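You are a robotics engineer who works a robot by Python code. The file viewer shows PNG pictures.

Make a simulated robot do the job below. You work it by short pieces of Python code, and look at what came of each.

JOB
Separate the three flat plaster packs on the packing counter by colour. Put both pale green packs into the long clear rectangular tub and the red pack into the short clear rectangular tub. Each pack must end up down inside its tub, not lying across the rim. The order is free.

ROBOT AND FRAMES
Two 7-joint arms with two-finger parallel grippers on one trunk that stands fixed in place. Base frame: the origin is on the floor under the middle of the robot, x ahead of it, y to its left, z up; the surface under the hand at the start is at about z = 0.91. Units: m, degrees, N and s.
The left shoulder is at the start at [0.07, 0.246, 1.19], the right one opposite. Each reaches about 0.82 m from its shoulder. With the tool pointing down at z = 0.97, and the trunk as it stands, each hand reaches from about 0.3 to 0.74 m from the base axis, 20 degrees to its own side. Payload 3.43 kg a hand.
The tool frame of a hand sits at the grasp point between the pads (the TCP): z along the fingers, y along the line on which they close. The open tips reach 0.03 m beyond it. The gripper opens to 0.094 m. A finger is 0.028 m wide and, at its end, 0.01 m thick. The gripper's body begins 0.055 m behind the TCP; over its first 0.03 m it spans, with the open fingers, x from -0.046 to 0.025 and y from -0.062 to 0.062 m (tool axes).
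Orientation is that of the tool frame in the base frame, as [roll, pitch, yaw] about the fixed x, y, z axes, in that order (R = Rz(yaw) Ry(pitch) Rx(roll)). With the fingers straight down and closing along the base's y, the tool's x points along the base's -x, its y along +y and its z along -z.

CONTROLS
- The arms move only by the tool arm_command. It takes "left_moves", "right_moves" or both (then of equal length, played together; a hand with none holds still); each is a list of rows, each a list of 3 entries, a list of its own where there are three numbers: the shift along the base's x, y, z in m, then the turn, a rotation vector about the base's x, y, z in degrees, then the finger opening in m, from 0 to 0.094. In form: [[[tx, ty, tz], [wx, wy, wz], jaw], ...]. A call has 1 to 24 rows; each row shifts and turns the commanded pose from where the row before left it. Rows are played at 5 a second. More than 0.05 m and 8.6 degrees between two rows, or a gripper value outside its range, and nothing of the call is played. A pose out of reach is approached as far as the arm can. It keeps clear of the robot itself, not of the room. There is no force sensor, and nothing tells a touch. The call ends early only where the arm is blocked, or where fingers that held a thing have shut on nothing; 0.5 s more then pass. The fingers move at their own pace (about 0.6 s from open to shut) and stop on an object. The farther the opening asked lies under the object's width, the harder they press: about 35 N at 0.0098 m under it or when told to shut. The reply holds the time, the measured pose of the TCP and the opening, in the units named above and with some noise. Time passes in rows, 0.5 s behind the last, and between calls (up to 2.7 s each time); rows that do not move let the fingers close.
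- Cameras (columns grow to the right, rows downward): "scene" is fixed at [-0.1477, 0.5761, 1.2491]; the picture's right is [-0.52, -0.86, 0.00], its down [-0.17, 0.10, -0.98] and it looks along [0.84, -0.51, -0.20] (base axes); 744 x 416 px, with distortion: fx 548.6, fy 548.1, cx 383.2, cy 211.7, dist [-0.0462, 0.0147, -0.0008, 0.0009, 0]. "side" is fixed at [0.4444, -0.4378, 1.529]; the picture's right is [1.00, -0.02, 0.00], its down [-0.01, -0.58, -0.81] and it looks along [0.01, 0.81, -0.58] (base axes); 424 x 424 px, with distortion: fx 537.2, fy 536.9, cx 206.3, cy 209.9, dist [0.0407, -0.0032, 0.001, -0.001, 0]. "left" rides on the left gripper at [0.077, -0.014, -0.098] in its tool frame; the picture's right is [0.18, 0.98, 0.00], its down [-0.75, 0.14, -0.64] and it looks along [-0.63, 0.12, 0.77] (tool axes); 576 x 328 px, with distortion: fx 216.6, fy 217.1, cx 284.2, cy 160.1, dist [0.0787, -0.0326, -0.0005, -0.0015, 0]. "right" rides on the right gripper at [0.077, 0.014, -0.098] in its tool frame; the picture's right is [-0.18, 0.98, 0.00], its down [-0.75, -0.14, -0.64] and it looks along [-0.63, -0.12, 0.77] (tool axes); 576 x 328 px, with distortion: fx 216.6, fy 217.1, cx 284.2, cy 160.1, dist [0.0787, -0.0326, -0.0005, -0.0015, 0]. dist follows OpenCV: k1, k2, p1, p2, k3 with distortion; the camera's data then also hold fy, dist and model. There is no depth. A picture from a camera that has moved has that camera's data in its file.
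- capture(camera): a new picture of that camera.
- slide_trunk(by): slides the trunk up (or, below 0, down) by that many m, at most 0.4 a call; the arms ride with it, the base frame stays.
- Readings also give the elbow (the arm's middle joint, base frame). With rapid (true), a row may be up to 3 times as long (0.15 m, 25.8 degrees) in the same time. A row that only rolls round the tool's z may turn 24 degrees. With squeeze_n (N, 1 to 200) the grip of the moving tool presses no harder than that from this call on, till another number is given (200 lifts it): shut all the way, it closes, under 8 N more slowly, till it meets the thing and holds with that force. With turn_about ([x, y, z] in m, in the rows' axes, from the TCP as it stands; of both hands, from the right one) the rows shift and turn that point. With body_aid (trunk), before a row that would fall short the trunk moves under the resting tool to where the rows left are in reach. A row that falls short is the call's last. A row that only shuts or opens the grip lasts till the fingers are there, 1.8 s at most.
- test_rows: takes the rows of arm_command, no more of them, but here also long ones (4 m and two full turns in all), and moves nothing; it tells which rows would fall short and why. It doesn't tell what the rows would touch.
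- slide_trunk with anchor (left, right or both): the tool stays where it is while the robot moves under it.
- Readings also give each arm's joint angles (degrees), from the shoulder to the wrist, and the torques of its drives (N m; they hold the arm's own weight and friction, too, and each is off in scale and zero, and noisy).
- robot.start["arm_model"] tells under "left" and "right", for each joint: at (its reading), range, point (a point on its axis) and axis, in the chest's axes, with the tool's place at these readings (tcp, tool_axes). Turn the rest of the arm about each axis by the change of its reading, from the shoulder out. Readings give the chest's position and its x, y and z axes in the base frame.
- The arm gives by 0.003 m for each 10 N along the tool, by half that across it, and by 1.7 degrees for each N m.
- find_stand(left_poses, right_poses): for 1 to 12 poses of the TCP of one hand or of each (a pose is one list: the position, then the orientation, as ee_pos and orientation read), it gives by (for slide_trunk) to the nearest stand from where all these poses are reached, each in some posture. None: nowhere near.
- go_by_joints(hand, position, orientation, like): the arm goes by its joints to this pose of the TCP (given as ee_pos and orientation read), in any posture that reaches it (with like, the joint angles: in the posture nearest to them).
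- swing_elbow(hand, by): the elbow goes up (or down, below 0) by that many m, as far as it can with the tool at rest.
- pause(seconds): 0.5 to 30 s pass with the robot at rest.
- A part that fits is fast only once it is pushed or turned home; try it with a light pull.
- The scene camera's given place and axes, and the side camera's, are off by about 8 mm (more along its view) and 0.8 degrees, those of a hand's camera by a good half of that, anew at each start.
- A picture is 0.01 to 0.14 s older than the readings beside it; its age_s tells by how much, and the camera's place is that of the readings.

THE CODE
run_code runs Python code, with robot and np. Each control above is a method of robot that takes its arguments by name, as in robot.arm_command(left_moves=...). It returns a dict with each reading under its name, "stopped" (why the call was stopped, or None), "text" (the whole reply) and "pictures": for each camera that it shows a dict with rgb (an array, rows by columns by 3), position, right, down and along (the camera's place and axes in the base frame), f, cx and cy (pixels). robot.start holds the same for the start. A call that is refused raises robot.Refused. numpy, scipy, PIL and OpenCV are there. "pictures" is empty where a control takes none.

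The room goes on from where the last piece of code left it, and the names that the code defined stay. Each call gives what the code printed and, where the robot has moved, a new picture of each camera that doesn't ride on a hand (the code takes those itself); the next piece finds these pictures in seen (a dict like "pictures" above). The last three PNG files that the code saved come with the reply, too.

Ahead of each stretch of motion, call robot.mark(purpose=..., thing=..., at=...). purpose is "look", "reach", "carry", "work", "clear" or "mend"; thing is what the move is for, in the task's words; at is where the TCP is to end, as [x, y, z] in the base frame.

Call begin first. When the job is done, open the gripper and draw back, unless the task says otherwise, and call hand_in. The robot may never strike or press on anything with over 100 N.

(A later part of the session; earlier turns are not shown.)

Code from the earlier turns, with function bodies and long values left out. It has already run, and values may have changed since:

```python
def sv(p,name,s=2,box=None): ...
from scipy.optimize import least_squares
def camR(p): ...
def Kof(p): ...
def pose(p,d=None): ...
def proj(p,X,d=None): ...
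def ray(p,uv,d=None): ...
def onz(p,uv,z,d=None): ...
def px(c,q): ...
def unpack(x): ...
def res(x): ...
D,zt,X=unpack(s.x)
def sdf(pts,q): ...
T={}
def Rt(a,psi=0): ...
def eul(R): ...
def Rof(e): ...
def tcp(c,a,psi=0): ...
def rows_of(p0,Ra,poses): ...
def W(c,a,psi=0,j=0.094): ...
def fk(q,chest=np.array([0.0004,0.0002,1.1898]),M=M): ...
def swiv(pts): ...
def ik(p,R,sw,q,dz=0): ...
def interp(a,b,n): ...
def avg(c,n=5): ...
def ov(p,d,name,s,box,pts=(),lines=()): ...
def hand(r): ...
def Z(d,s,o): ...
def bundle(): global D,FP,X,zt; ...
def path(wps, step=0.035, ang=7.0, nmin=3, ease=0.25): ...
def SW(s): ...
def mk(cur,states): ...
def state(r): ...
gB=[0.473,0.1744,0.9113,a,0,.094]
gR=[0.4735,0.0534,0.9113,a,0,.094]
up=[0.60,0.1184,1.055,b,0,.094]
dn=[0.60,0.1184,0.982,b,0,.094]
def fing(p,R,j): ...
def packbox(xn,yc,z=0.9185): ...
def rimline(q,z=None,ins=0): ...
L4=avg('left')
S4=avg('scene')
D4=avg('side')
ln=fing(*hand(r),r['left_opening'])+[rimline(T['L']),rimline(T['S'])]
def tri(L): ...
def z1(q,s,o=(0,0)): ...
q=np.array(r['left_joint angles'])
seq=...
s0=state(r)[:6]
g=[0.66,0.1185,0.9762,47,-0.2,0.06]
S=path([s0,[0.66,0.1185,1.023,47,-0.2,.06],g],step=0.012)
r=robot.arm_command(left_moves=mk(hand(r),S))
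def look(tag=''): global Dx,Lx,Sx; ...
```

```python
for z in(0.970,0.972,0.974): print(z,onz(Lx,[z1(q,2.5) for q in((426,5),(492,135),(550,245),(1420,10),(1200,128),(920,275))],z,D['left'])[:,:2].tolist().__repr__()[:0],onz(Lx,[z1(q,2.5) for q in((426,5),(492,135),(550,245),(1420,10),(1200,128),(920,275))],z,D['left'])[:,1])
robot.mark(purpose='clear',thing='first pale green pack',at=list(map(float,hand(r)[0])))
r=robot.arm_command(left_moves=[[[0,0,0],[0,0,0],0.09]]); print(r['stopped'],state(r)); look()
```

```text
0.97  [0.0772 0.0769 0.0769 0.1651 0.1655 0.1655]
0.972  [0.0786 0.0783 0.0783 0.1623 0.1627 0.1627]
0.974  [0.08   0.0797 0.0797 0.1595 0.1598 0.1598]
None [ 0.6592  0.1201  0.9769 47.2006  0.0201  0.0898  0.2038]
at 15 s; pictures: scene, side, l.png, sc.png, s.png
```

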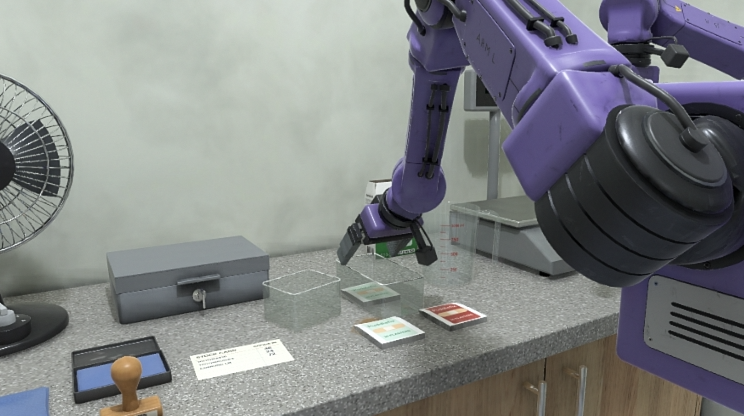

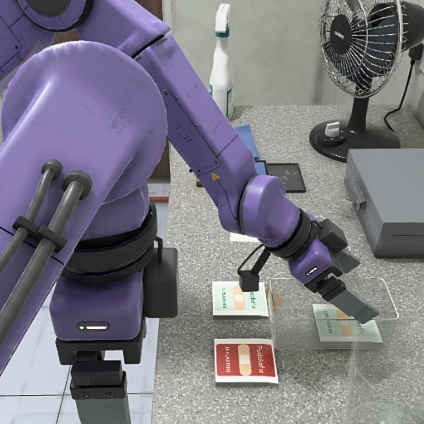

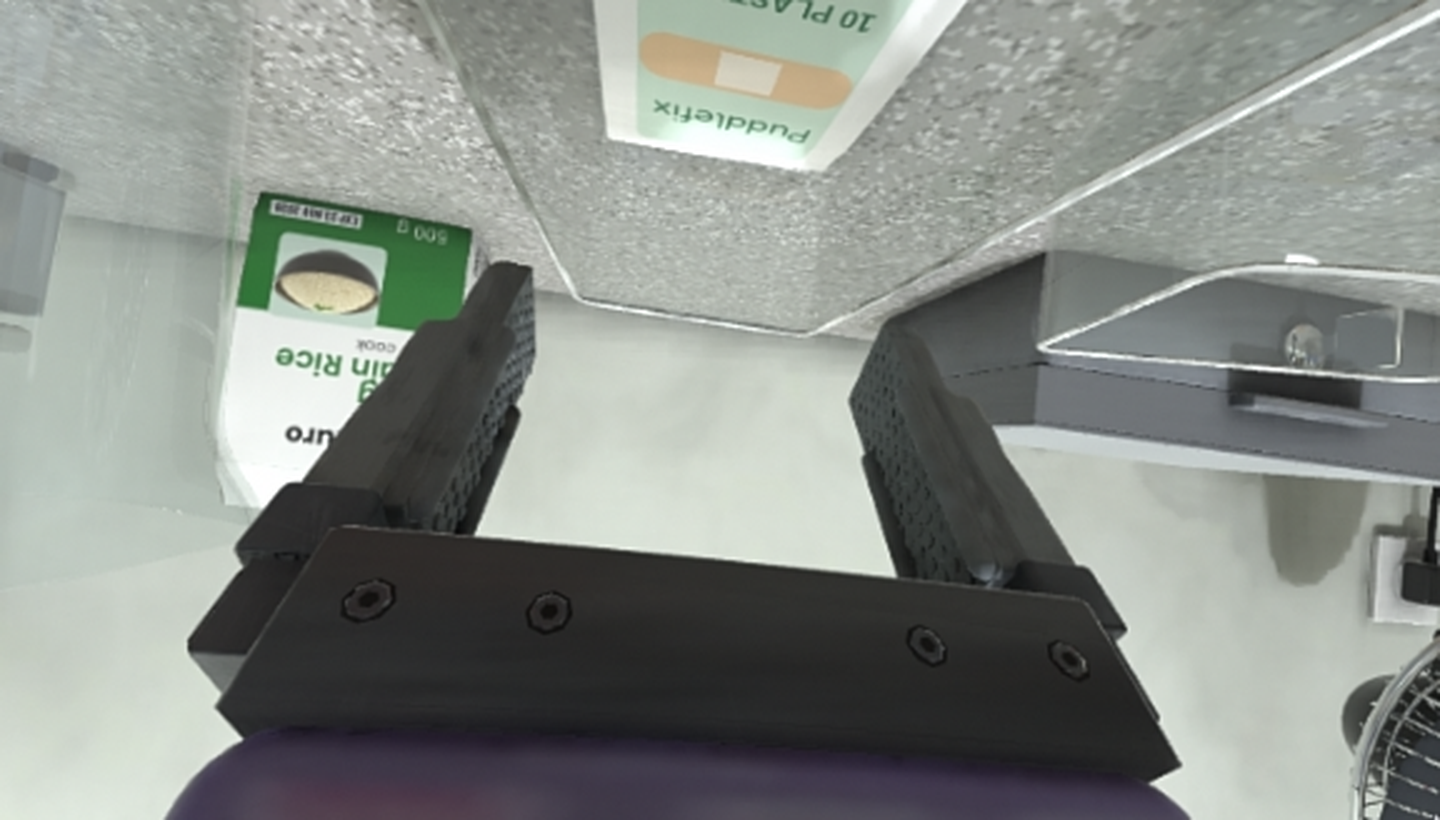

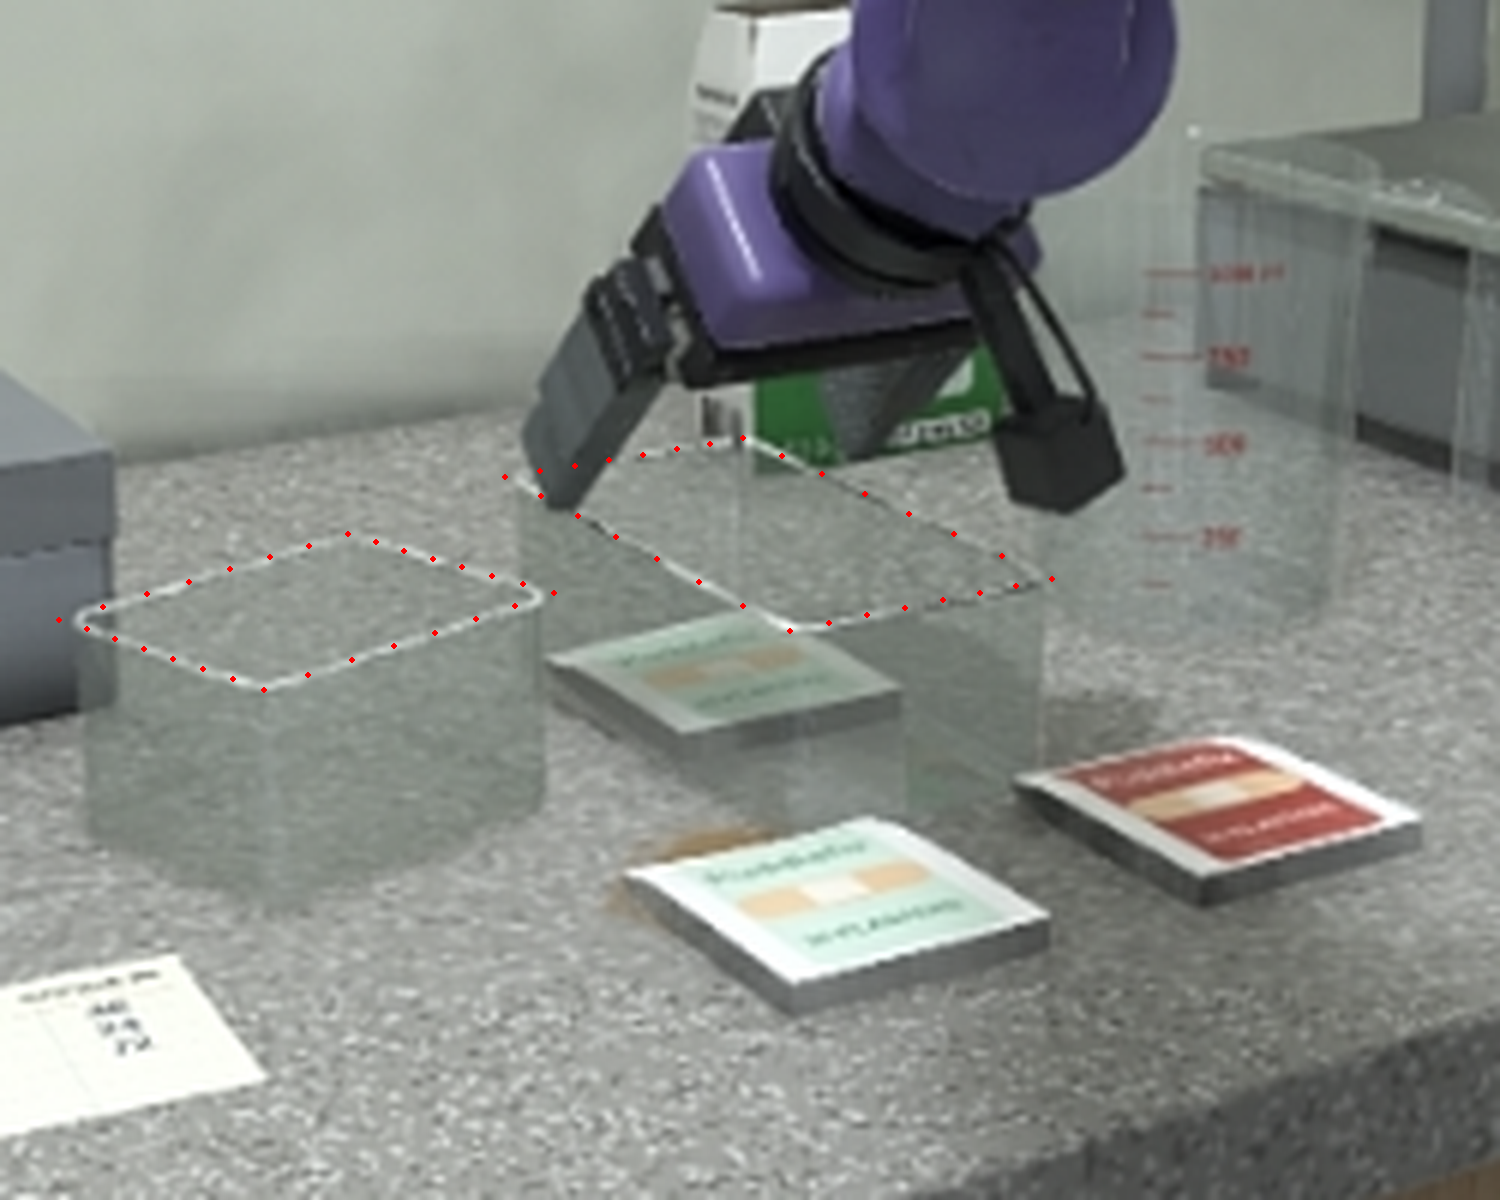

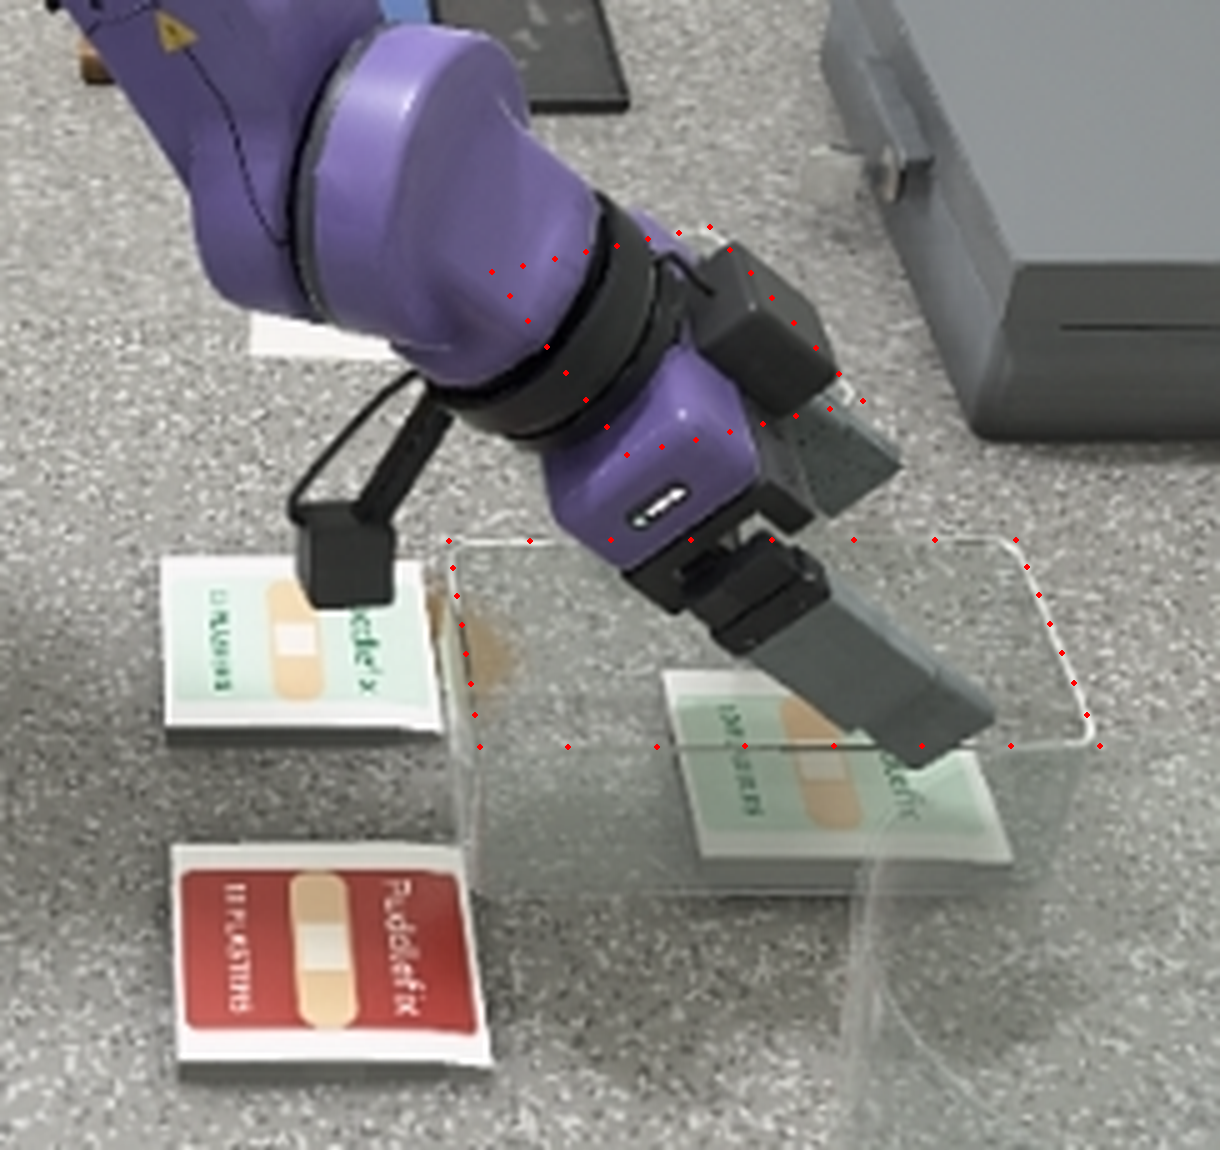

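```python
s0=state(r)[:6]; s0[5]=0.09
g=[0.4738,0.1744,0.9125,45,0,0.09]
S=path([s0,[0.635,0.122,0.998,47,0,.09],[0.53,0.158,0.998,45.5,0,.09],[0.482,0.1735,0.96,45,0,.09],[0.474,0.1744,0.93,45,0,.09],g],step=0.026)
rows=mk(hand(r),S)
fut=mk(SW(g),[[0.47,0.174,0.96,40,0,.094],[0.52,0.15,1.05,12,0,.094],up,dn,[0.48,0.055,0.96,40,0,.094],gR,[0.53,0.2,1.06,12,-35,.094],[0.633,0.265,1.055,-12,-72,.094],[0.633,0.265,0.982,-12,-72,.094]])
t=robot.test_rows(left_moves=rows+fut)['text']; print(len(rows),t)
if t.startswith('every'):
    robot.mark(purpose='reach',thing='second pale green pack',at=list(map(float,SW(g)[0])))
    r=robot.arm_command(left_moves=rows); print(r['stopped'],r['left_joint angles'],state(r))
    Lx=avg('left'); Sx=avg('scene'); Dx=avg('side')
    ln=fing(*hand(r),r['left_opening'])+[packbox(0.4623,0.1744)]; pts=[np.r_[X[n][:2],zt] for n in('Bnl','Bnr')]
    ov(Lx,D['left'],'l.png',5,(140,40,460,210),pts,ln); ov(Sx,D['scene'],'sc.png',8,(320,250,500,380),pts,ln); ov(Dx,D['side'],'s.png',8,(165,230,295,360),pts,ln)
```

```text
13 every row is in reach
None [132.8, 26.3, 23.4, 136.0, -135.0, -60.4, 150.5] [ 0.4761  0.1742  0.9116 45.001  -0.0828  0.0898 -0.2828]
at 18 s; pictures: scene, side, l.png, sc.png, s.png
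```

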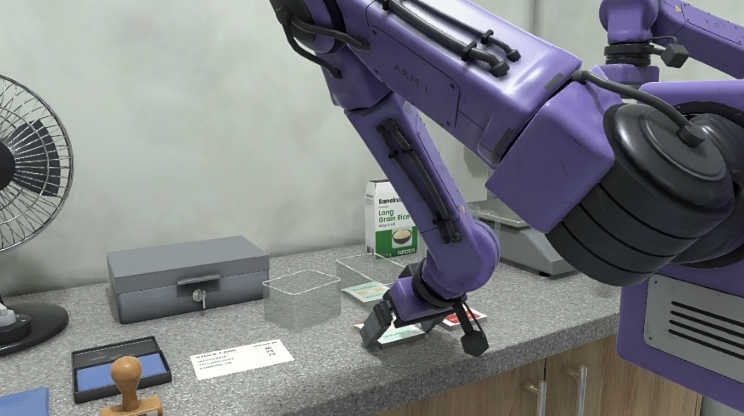

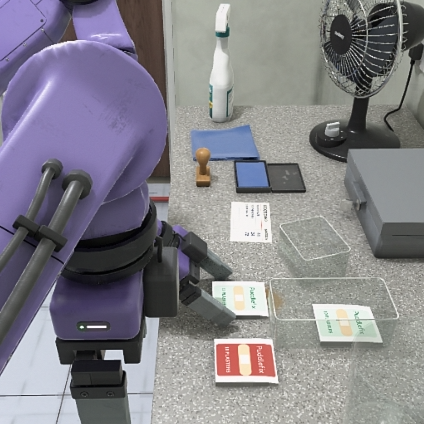

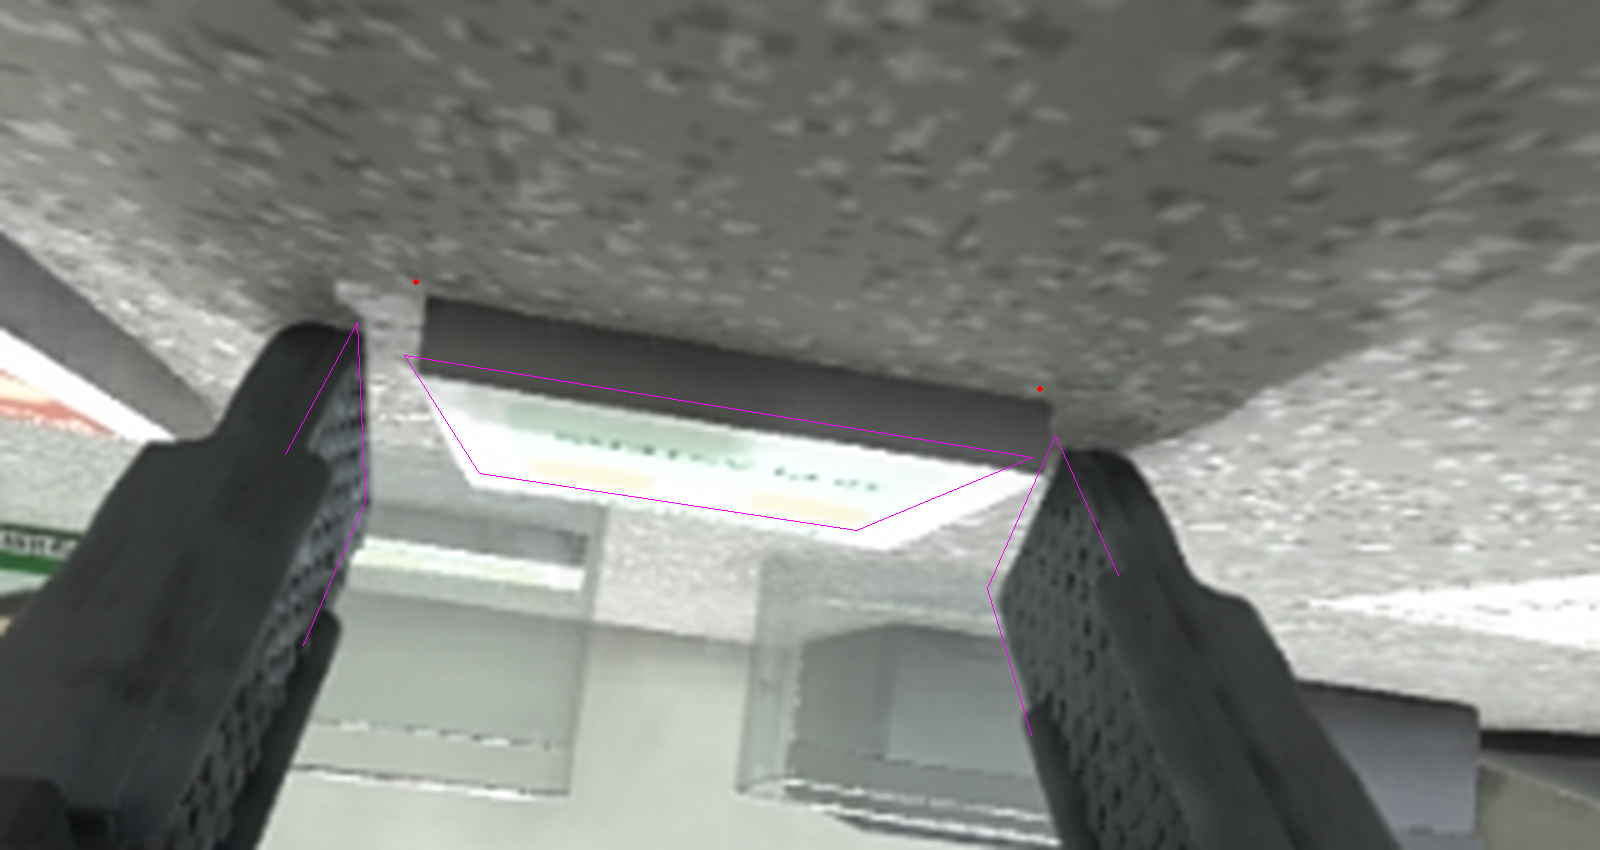

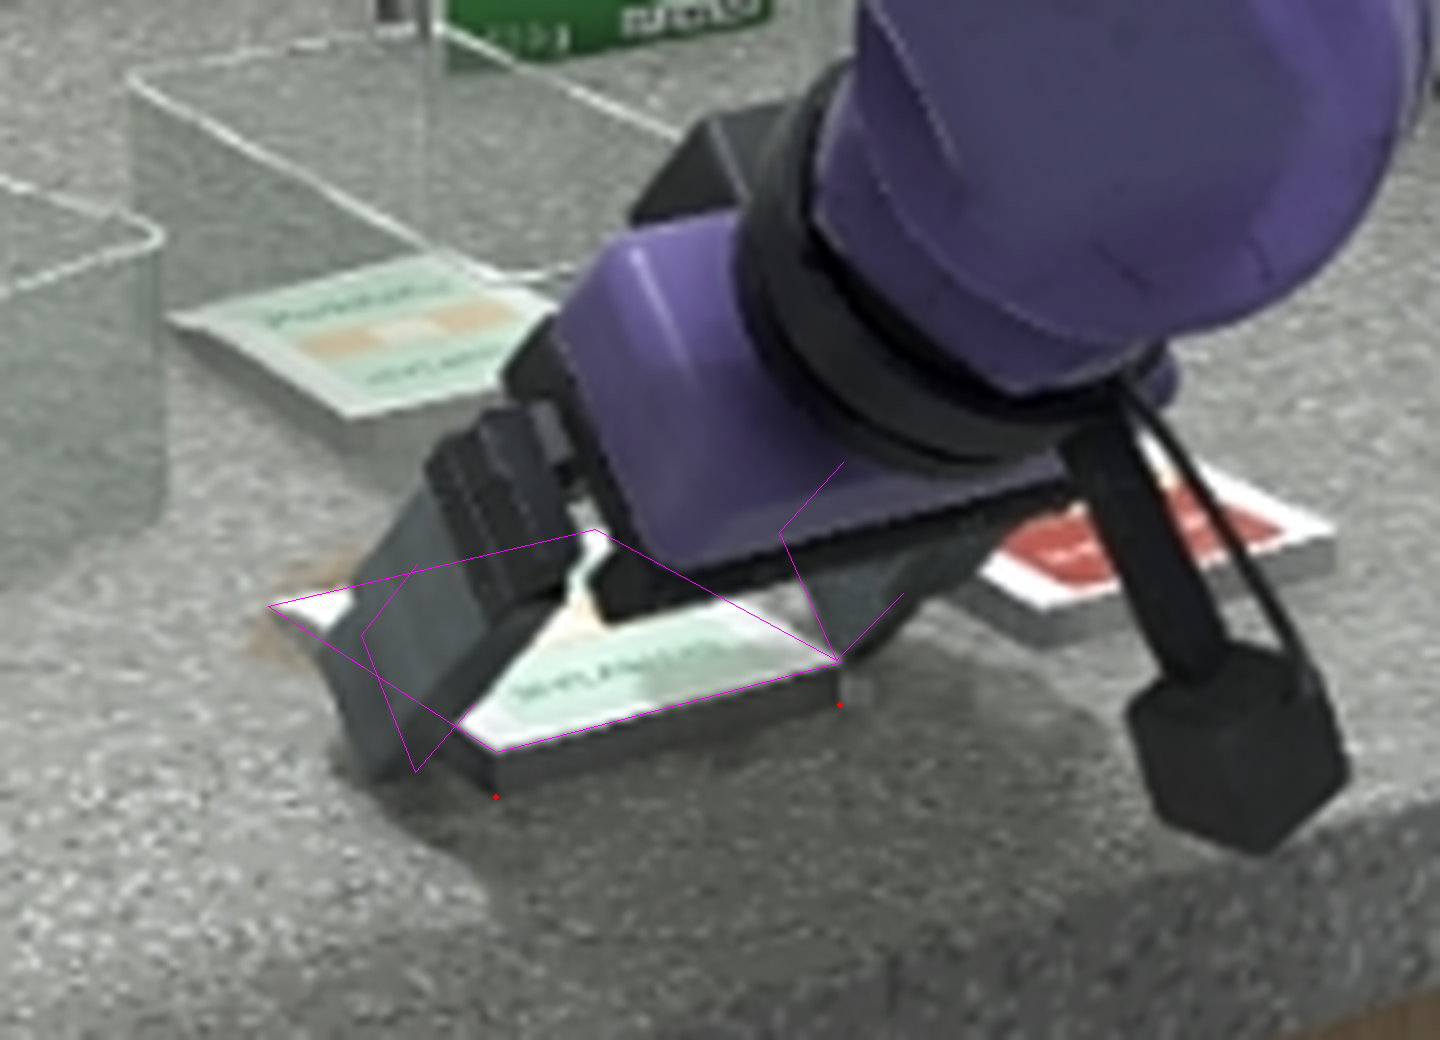

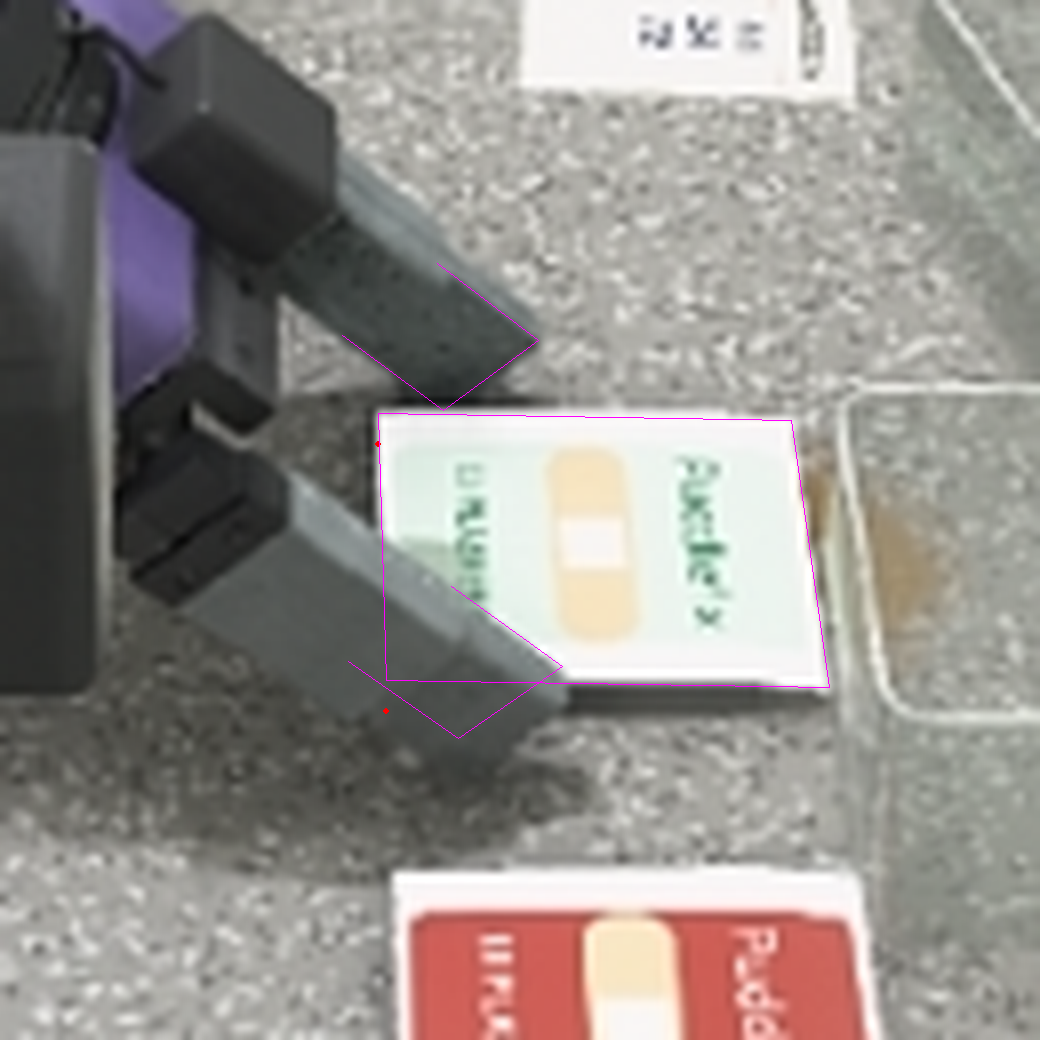

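```python
robot.mark(purpose='reach',thing='second pale green pack',at=list(map(float,hand(r)[0]+[-0.002,0.0005,0])))
r=robot.arm_command(left_moves=[[[-0.002,0.0005,0],[0,0,0],0.084],[[0,0,0],[0,0,0],0.06]],squeeze_n=18)
print(r['stopped'],state(r))
if 0.067<r['left_opening']<0.079:
    hg=hand(r); s0=state(r)[:6]; s0[5]=0.06
    g=[0.604,0.1198,1.046,-9,-0.2,0.06]
    S=path([s0,[0.464,0.174,0.95,43,0,.06],[0.474,0.162,1.012,30,0,.06],[0.53,0.133,1.046,10,0,.06],g],step=0.032,ang=6.5)
    th=np.radians(45-S[:,3]); print(np.c_[S[:,0]+0.074*np.cos(th)+0.008*np.sin(th),S[:,2]-0.074*np.sin(th)-0.002].T)
    rows=mk(hand(r),S); t=robot.test_rows(left_moves=rows)['text']; print(t)
    if t.startswith('every'):
        robot.mark(purpose='carry',thing='second pale green pack',at=list(map(float,tcp([0.604,0.1195,0.981],-9))))
        r=robot.arm_command(left_moves=rows); print(len(S),r['stopped'],r['left_joint angles'],state(r))
look()
```

```text
None [ 0.4725  0.1748  0.9126 45.001  -0.0828  0.0717 -0.2828]
[[0.5425 0.5382 0.5408 0.5457 0.5539 0.5694 0.5877 0.6053 0.6247 0.6402 0.6502 0.654 ]
 [0.9222 0.9448 0.9694 0.9872 0.9965 1.0027 1.0036 0.9977 0.9915 0.9874 0.985  0.9841]]
every row is in reach
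12 None [115.6, 3.9, 40.9, 46.0, -0.9, -106.6, 58.6] [ 0.6037  0.1218  1.0464 -8.9    -0.3     0.0717  0.    ]
at 22 s; pictures: scene, side, l.png, sc.png, s.png
```

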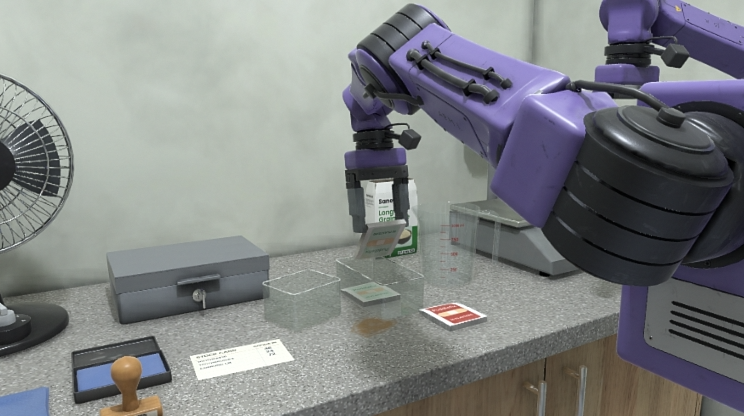

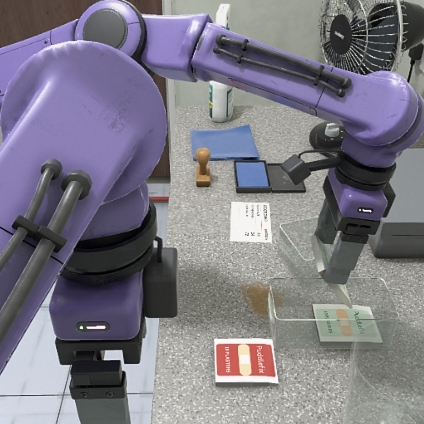

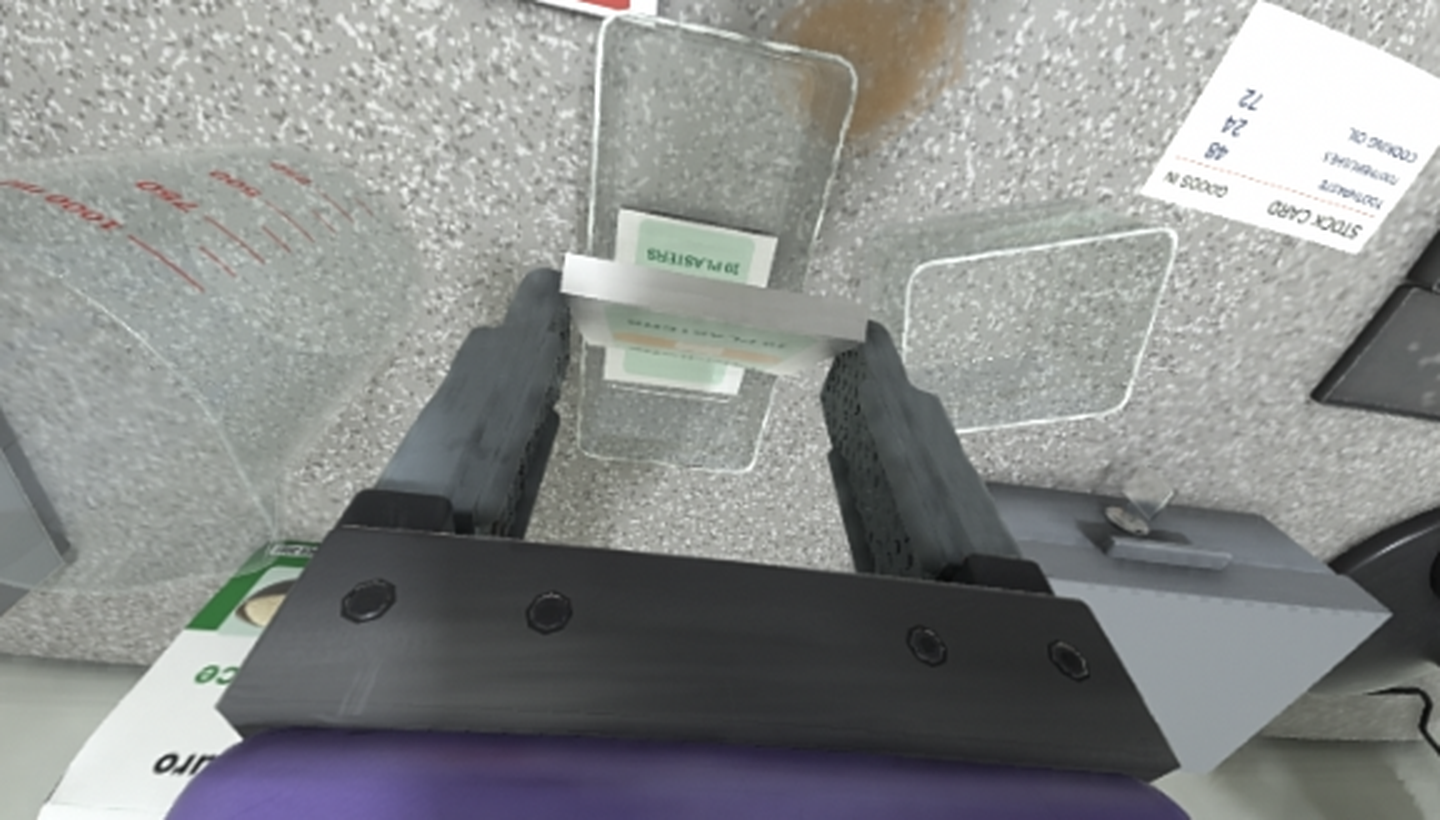

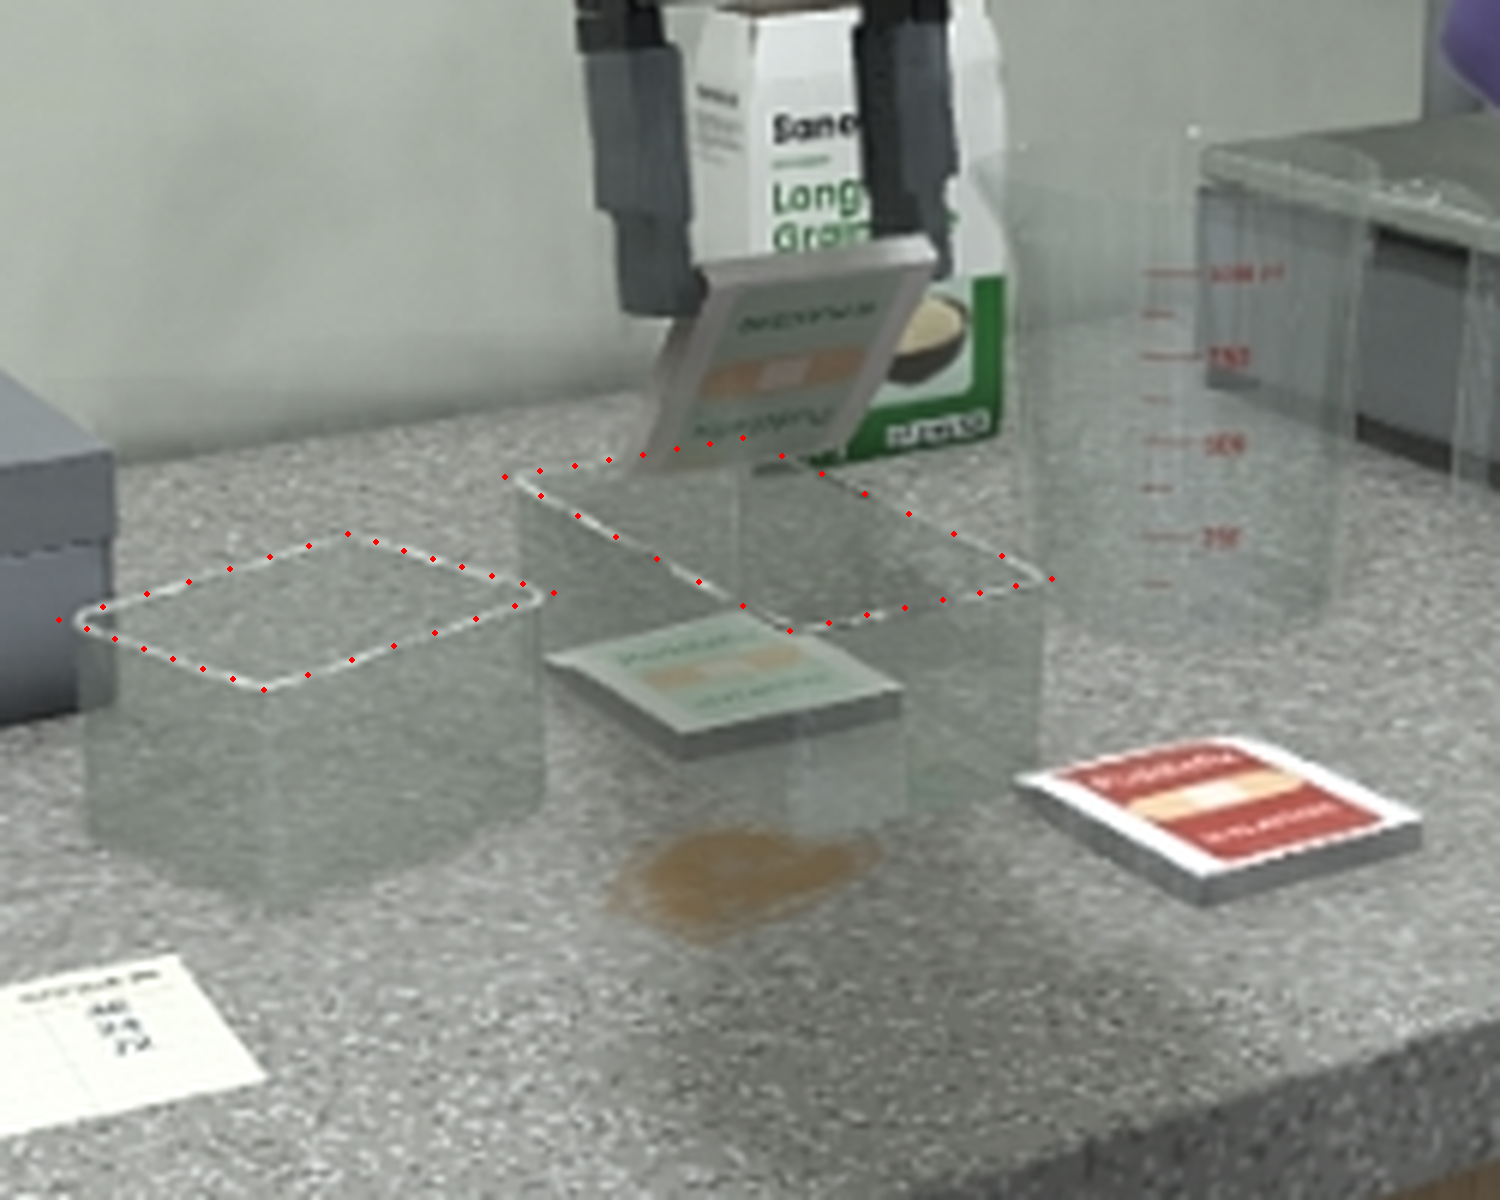

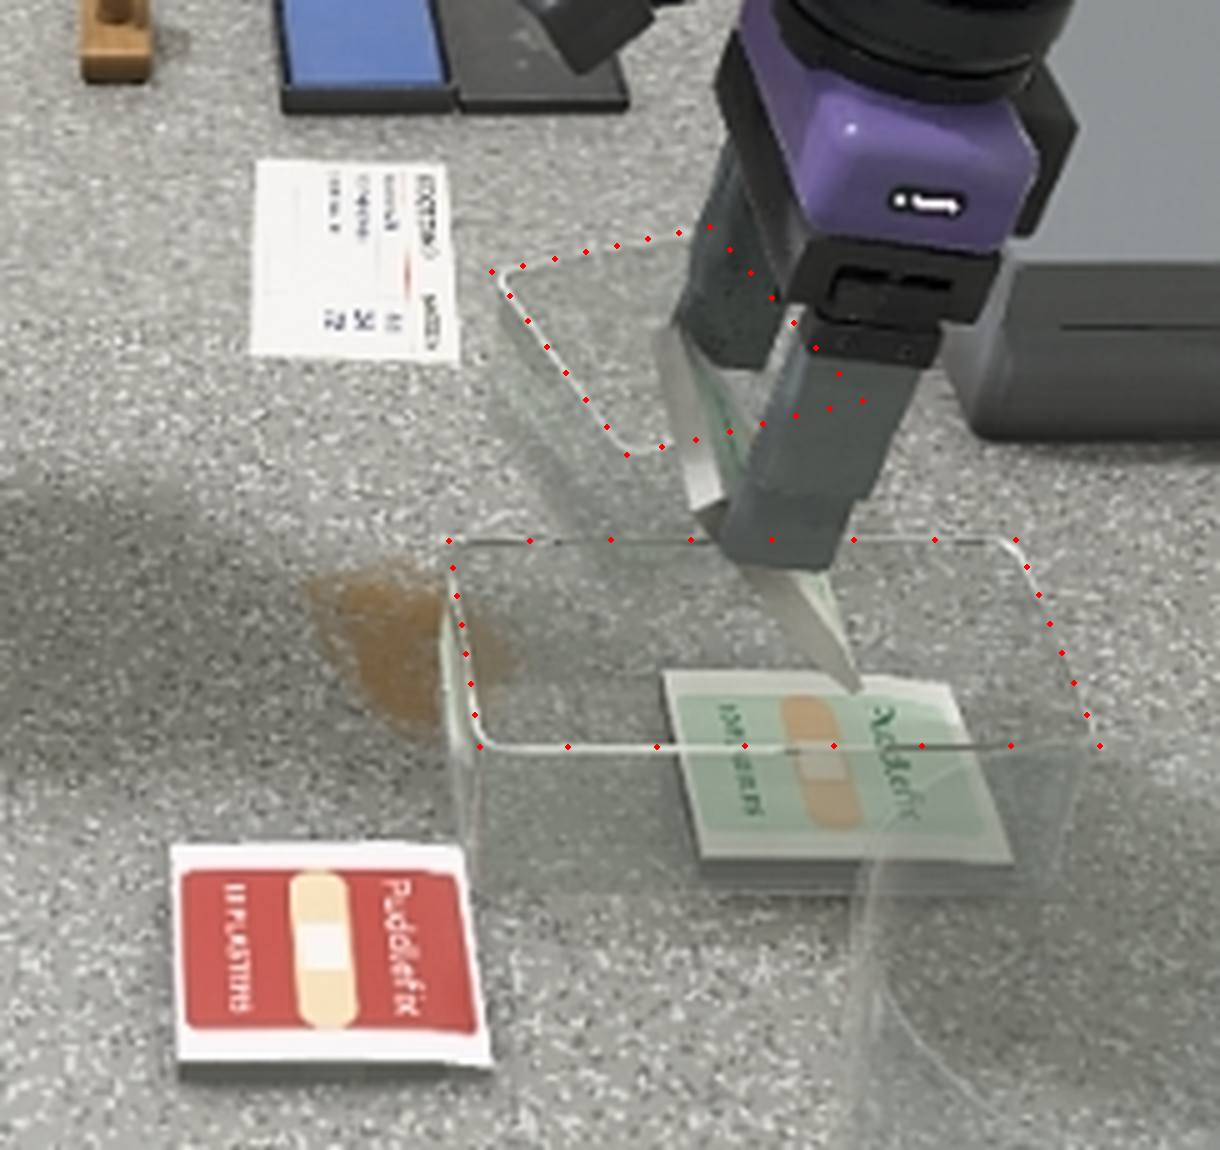

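```python
L5=Lx
print(onz(L5,[z1(q,2.5) for q in((600,60),(594,160),(588,240),(581,420),(851,110),(830,190),(808,270),(762,430),(730,34),(660,466))],0.9725,D['left']))
print('pack',onz(L5,[z1(q,2.5) for q in((583,342),(797,376))],0.988,D['left']))
print('near',onz(L5,[z1(q,2.5) for q in((561,292),(864,342))],1.058,D['left']))
print('tip r',tri([(L5,z1((583,342),2.5),D['left']),(Dx,z1((858,692),5,(180,170)),D['side'])]))
print('A nr',tri([(L5,z1((620,209),2.5),D['left']),(Dx,z1((701,857),5,(180,170)),D['side']),(Sx,z1((903,685),6,(250,180)),D['scene'])]))
print('A nl',tri([(L5,z1((777,237),2.5),D['left']),(Dx,z1((663,671),5,(180,170)),D['side']),(Sx,z1((683,733),6,(250,180)),D['scene'])]))
rs=[z1(q,2.5) for q in((960,259),(1050,245),(1140,232),(1168,270),(1152,325),(1137,378),(1090,416),(1000,427),(907,300),(905,340))]
s2=least_squares(lambda q:sdf(onz(L5,rs,0.9725,D['left']),q),T['S'][:5],x_scale=0.01); print(s2.x,np.degrees(s2.x[2]),s2.fun)
```

```text
[[0.5607 0.0787 0.9725]
 [0.5893 0.0782 0.9725]
 [0.6166 0.0774 0.9725]
 [0.697  0.0784 0.9725]
 [0.5602 0.1609 0.9725]
 [0.585  0.1612 0.9725]
 [0.6141 0.1613 0.9725]
 [0.6903 0.1602 0.9725]
 [0.5471 0.1175 0.9725]
 [0.7178 0.1164 0.9725]]
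pack [[0.6506 0.0796 0.988 ]
 [0.6523 0.1643 0.988 ]]
near [[0.6037 0.0838 1.058 ]
 [0.6048 0.1564 1.058 ]]
tip r (array([0.6495, 0.0798, 0.9898]), [0.2, 0.2])
A nr (array([0.6153, 0.0826, 0.9214]), [1.2, 0.7, 0.8])
A nl (array([0.6163, 0.1558, 0.9213]), [0.8, 0.7, 0.7])
[0.6315 0.2598 1.8857 0.0496 0.0415] 108.04095025042534 [ 0.0003  0.0001 -0.0004 -0.0006 -0.0001  0.0006  0.0002 -0.0002  0.0001 -0.0001]
at 22 s; pictures: none, as the robot has not moved
```

```python
s0=state(r)[:6]; s0[5]=0.06
g=[0.605,0.1203,0.9818,-9,-0.3,0.06]
S=path([s0,[0.604,0.1203,1.036,-9,-0.3,.06],g],step=0.013)
robot.mark(purpose='carry',thing='second pale green pack',at=list(map(float,SW(g)[0])))
r=robot.arm_command(left_moves=mk(hand(r),S)); print(len(S),r['stopped'],r['left_joint angles'],state(r)); look()
```

```text
8 None [109.8, 3.9, 40.5, 46.8, -6.9, -98.3, 55.2] [ 0.6067  0.1185  0.9812 -8.9    -0.3     0.0717  0.    ]
at 24 s; pictures: scene, side, l.png, sc.png, s.png
```

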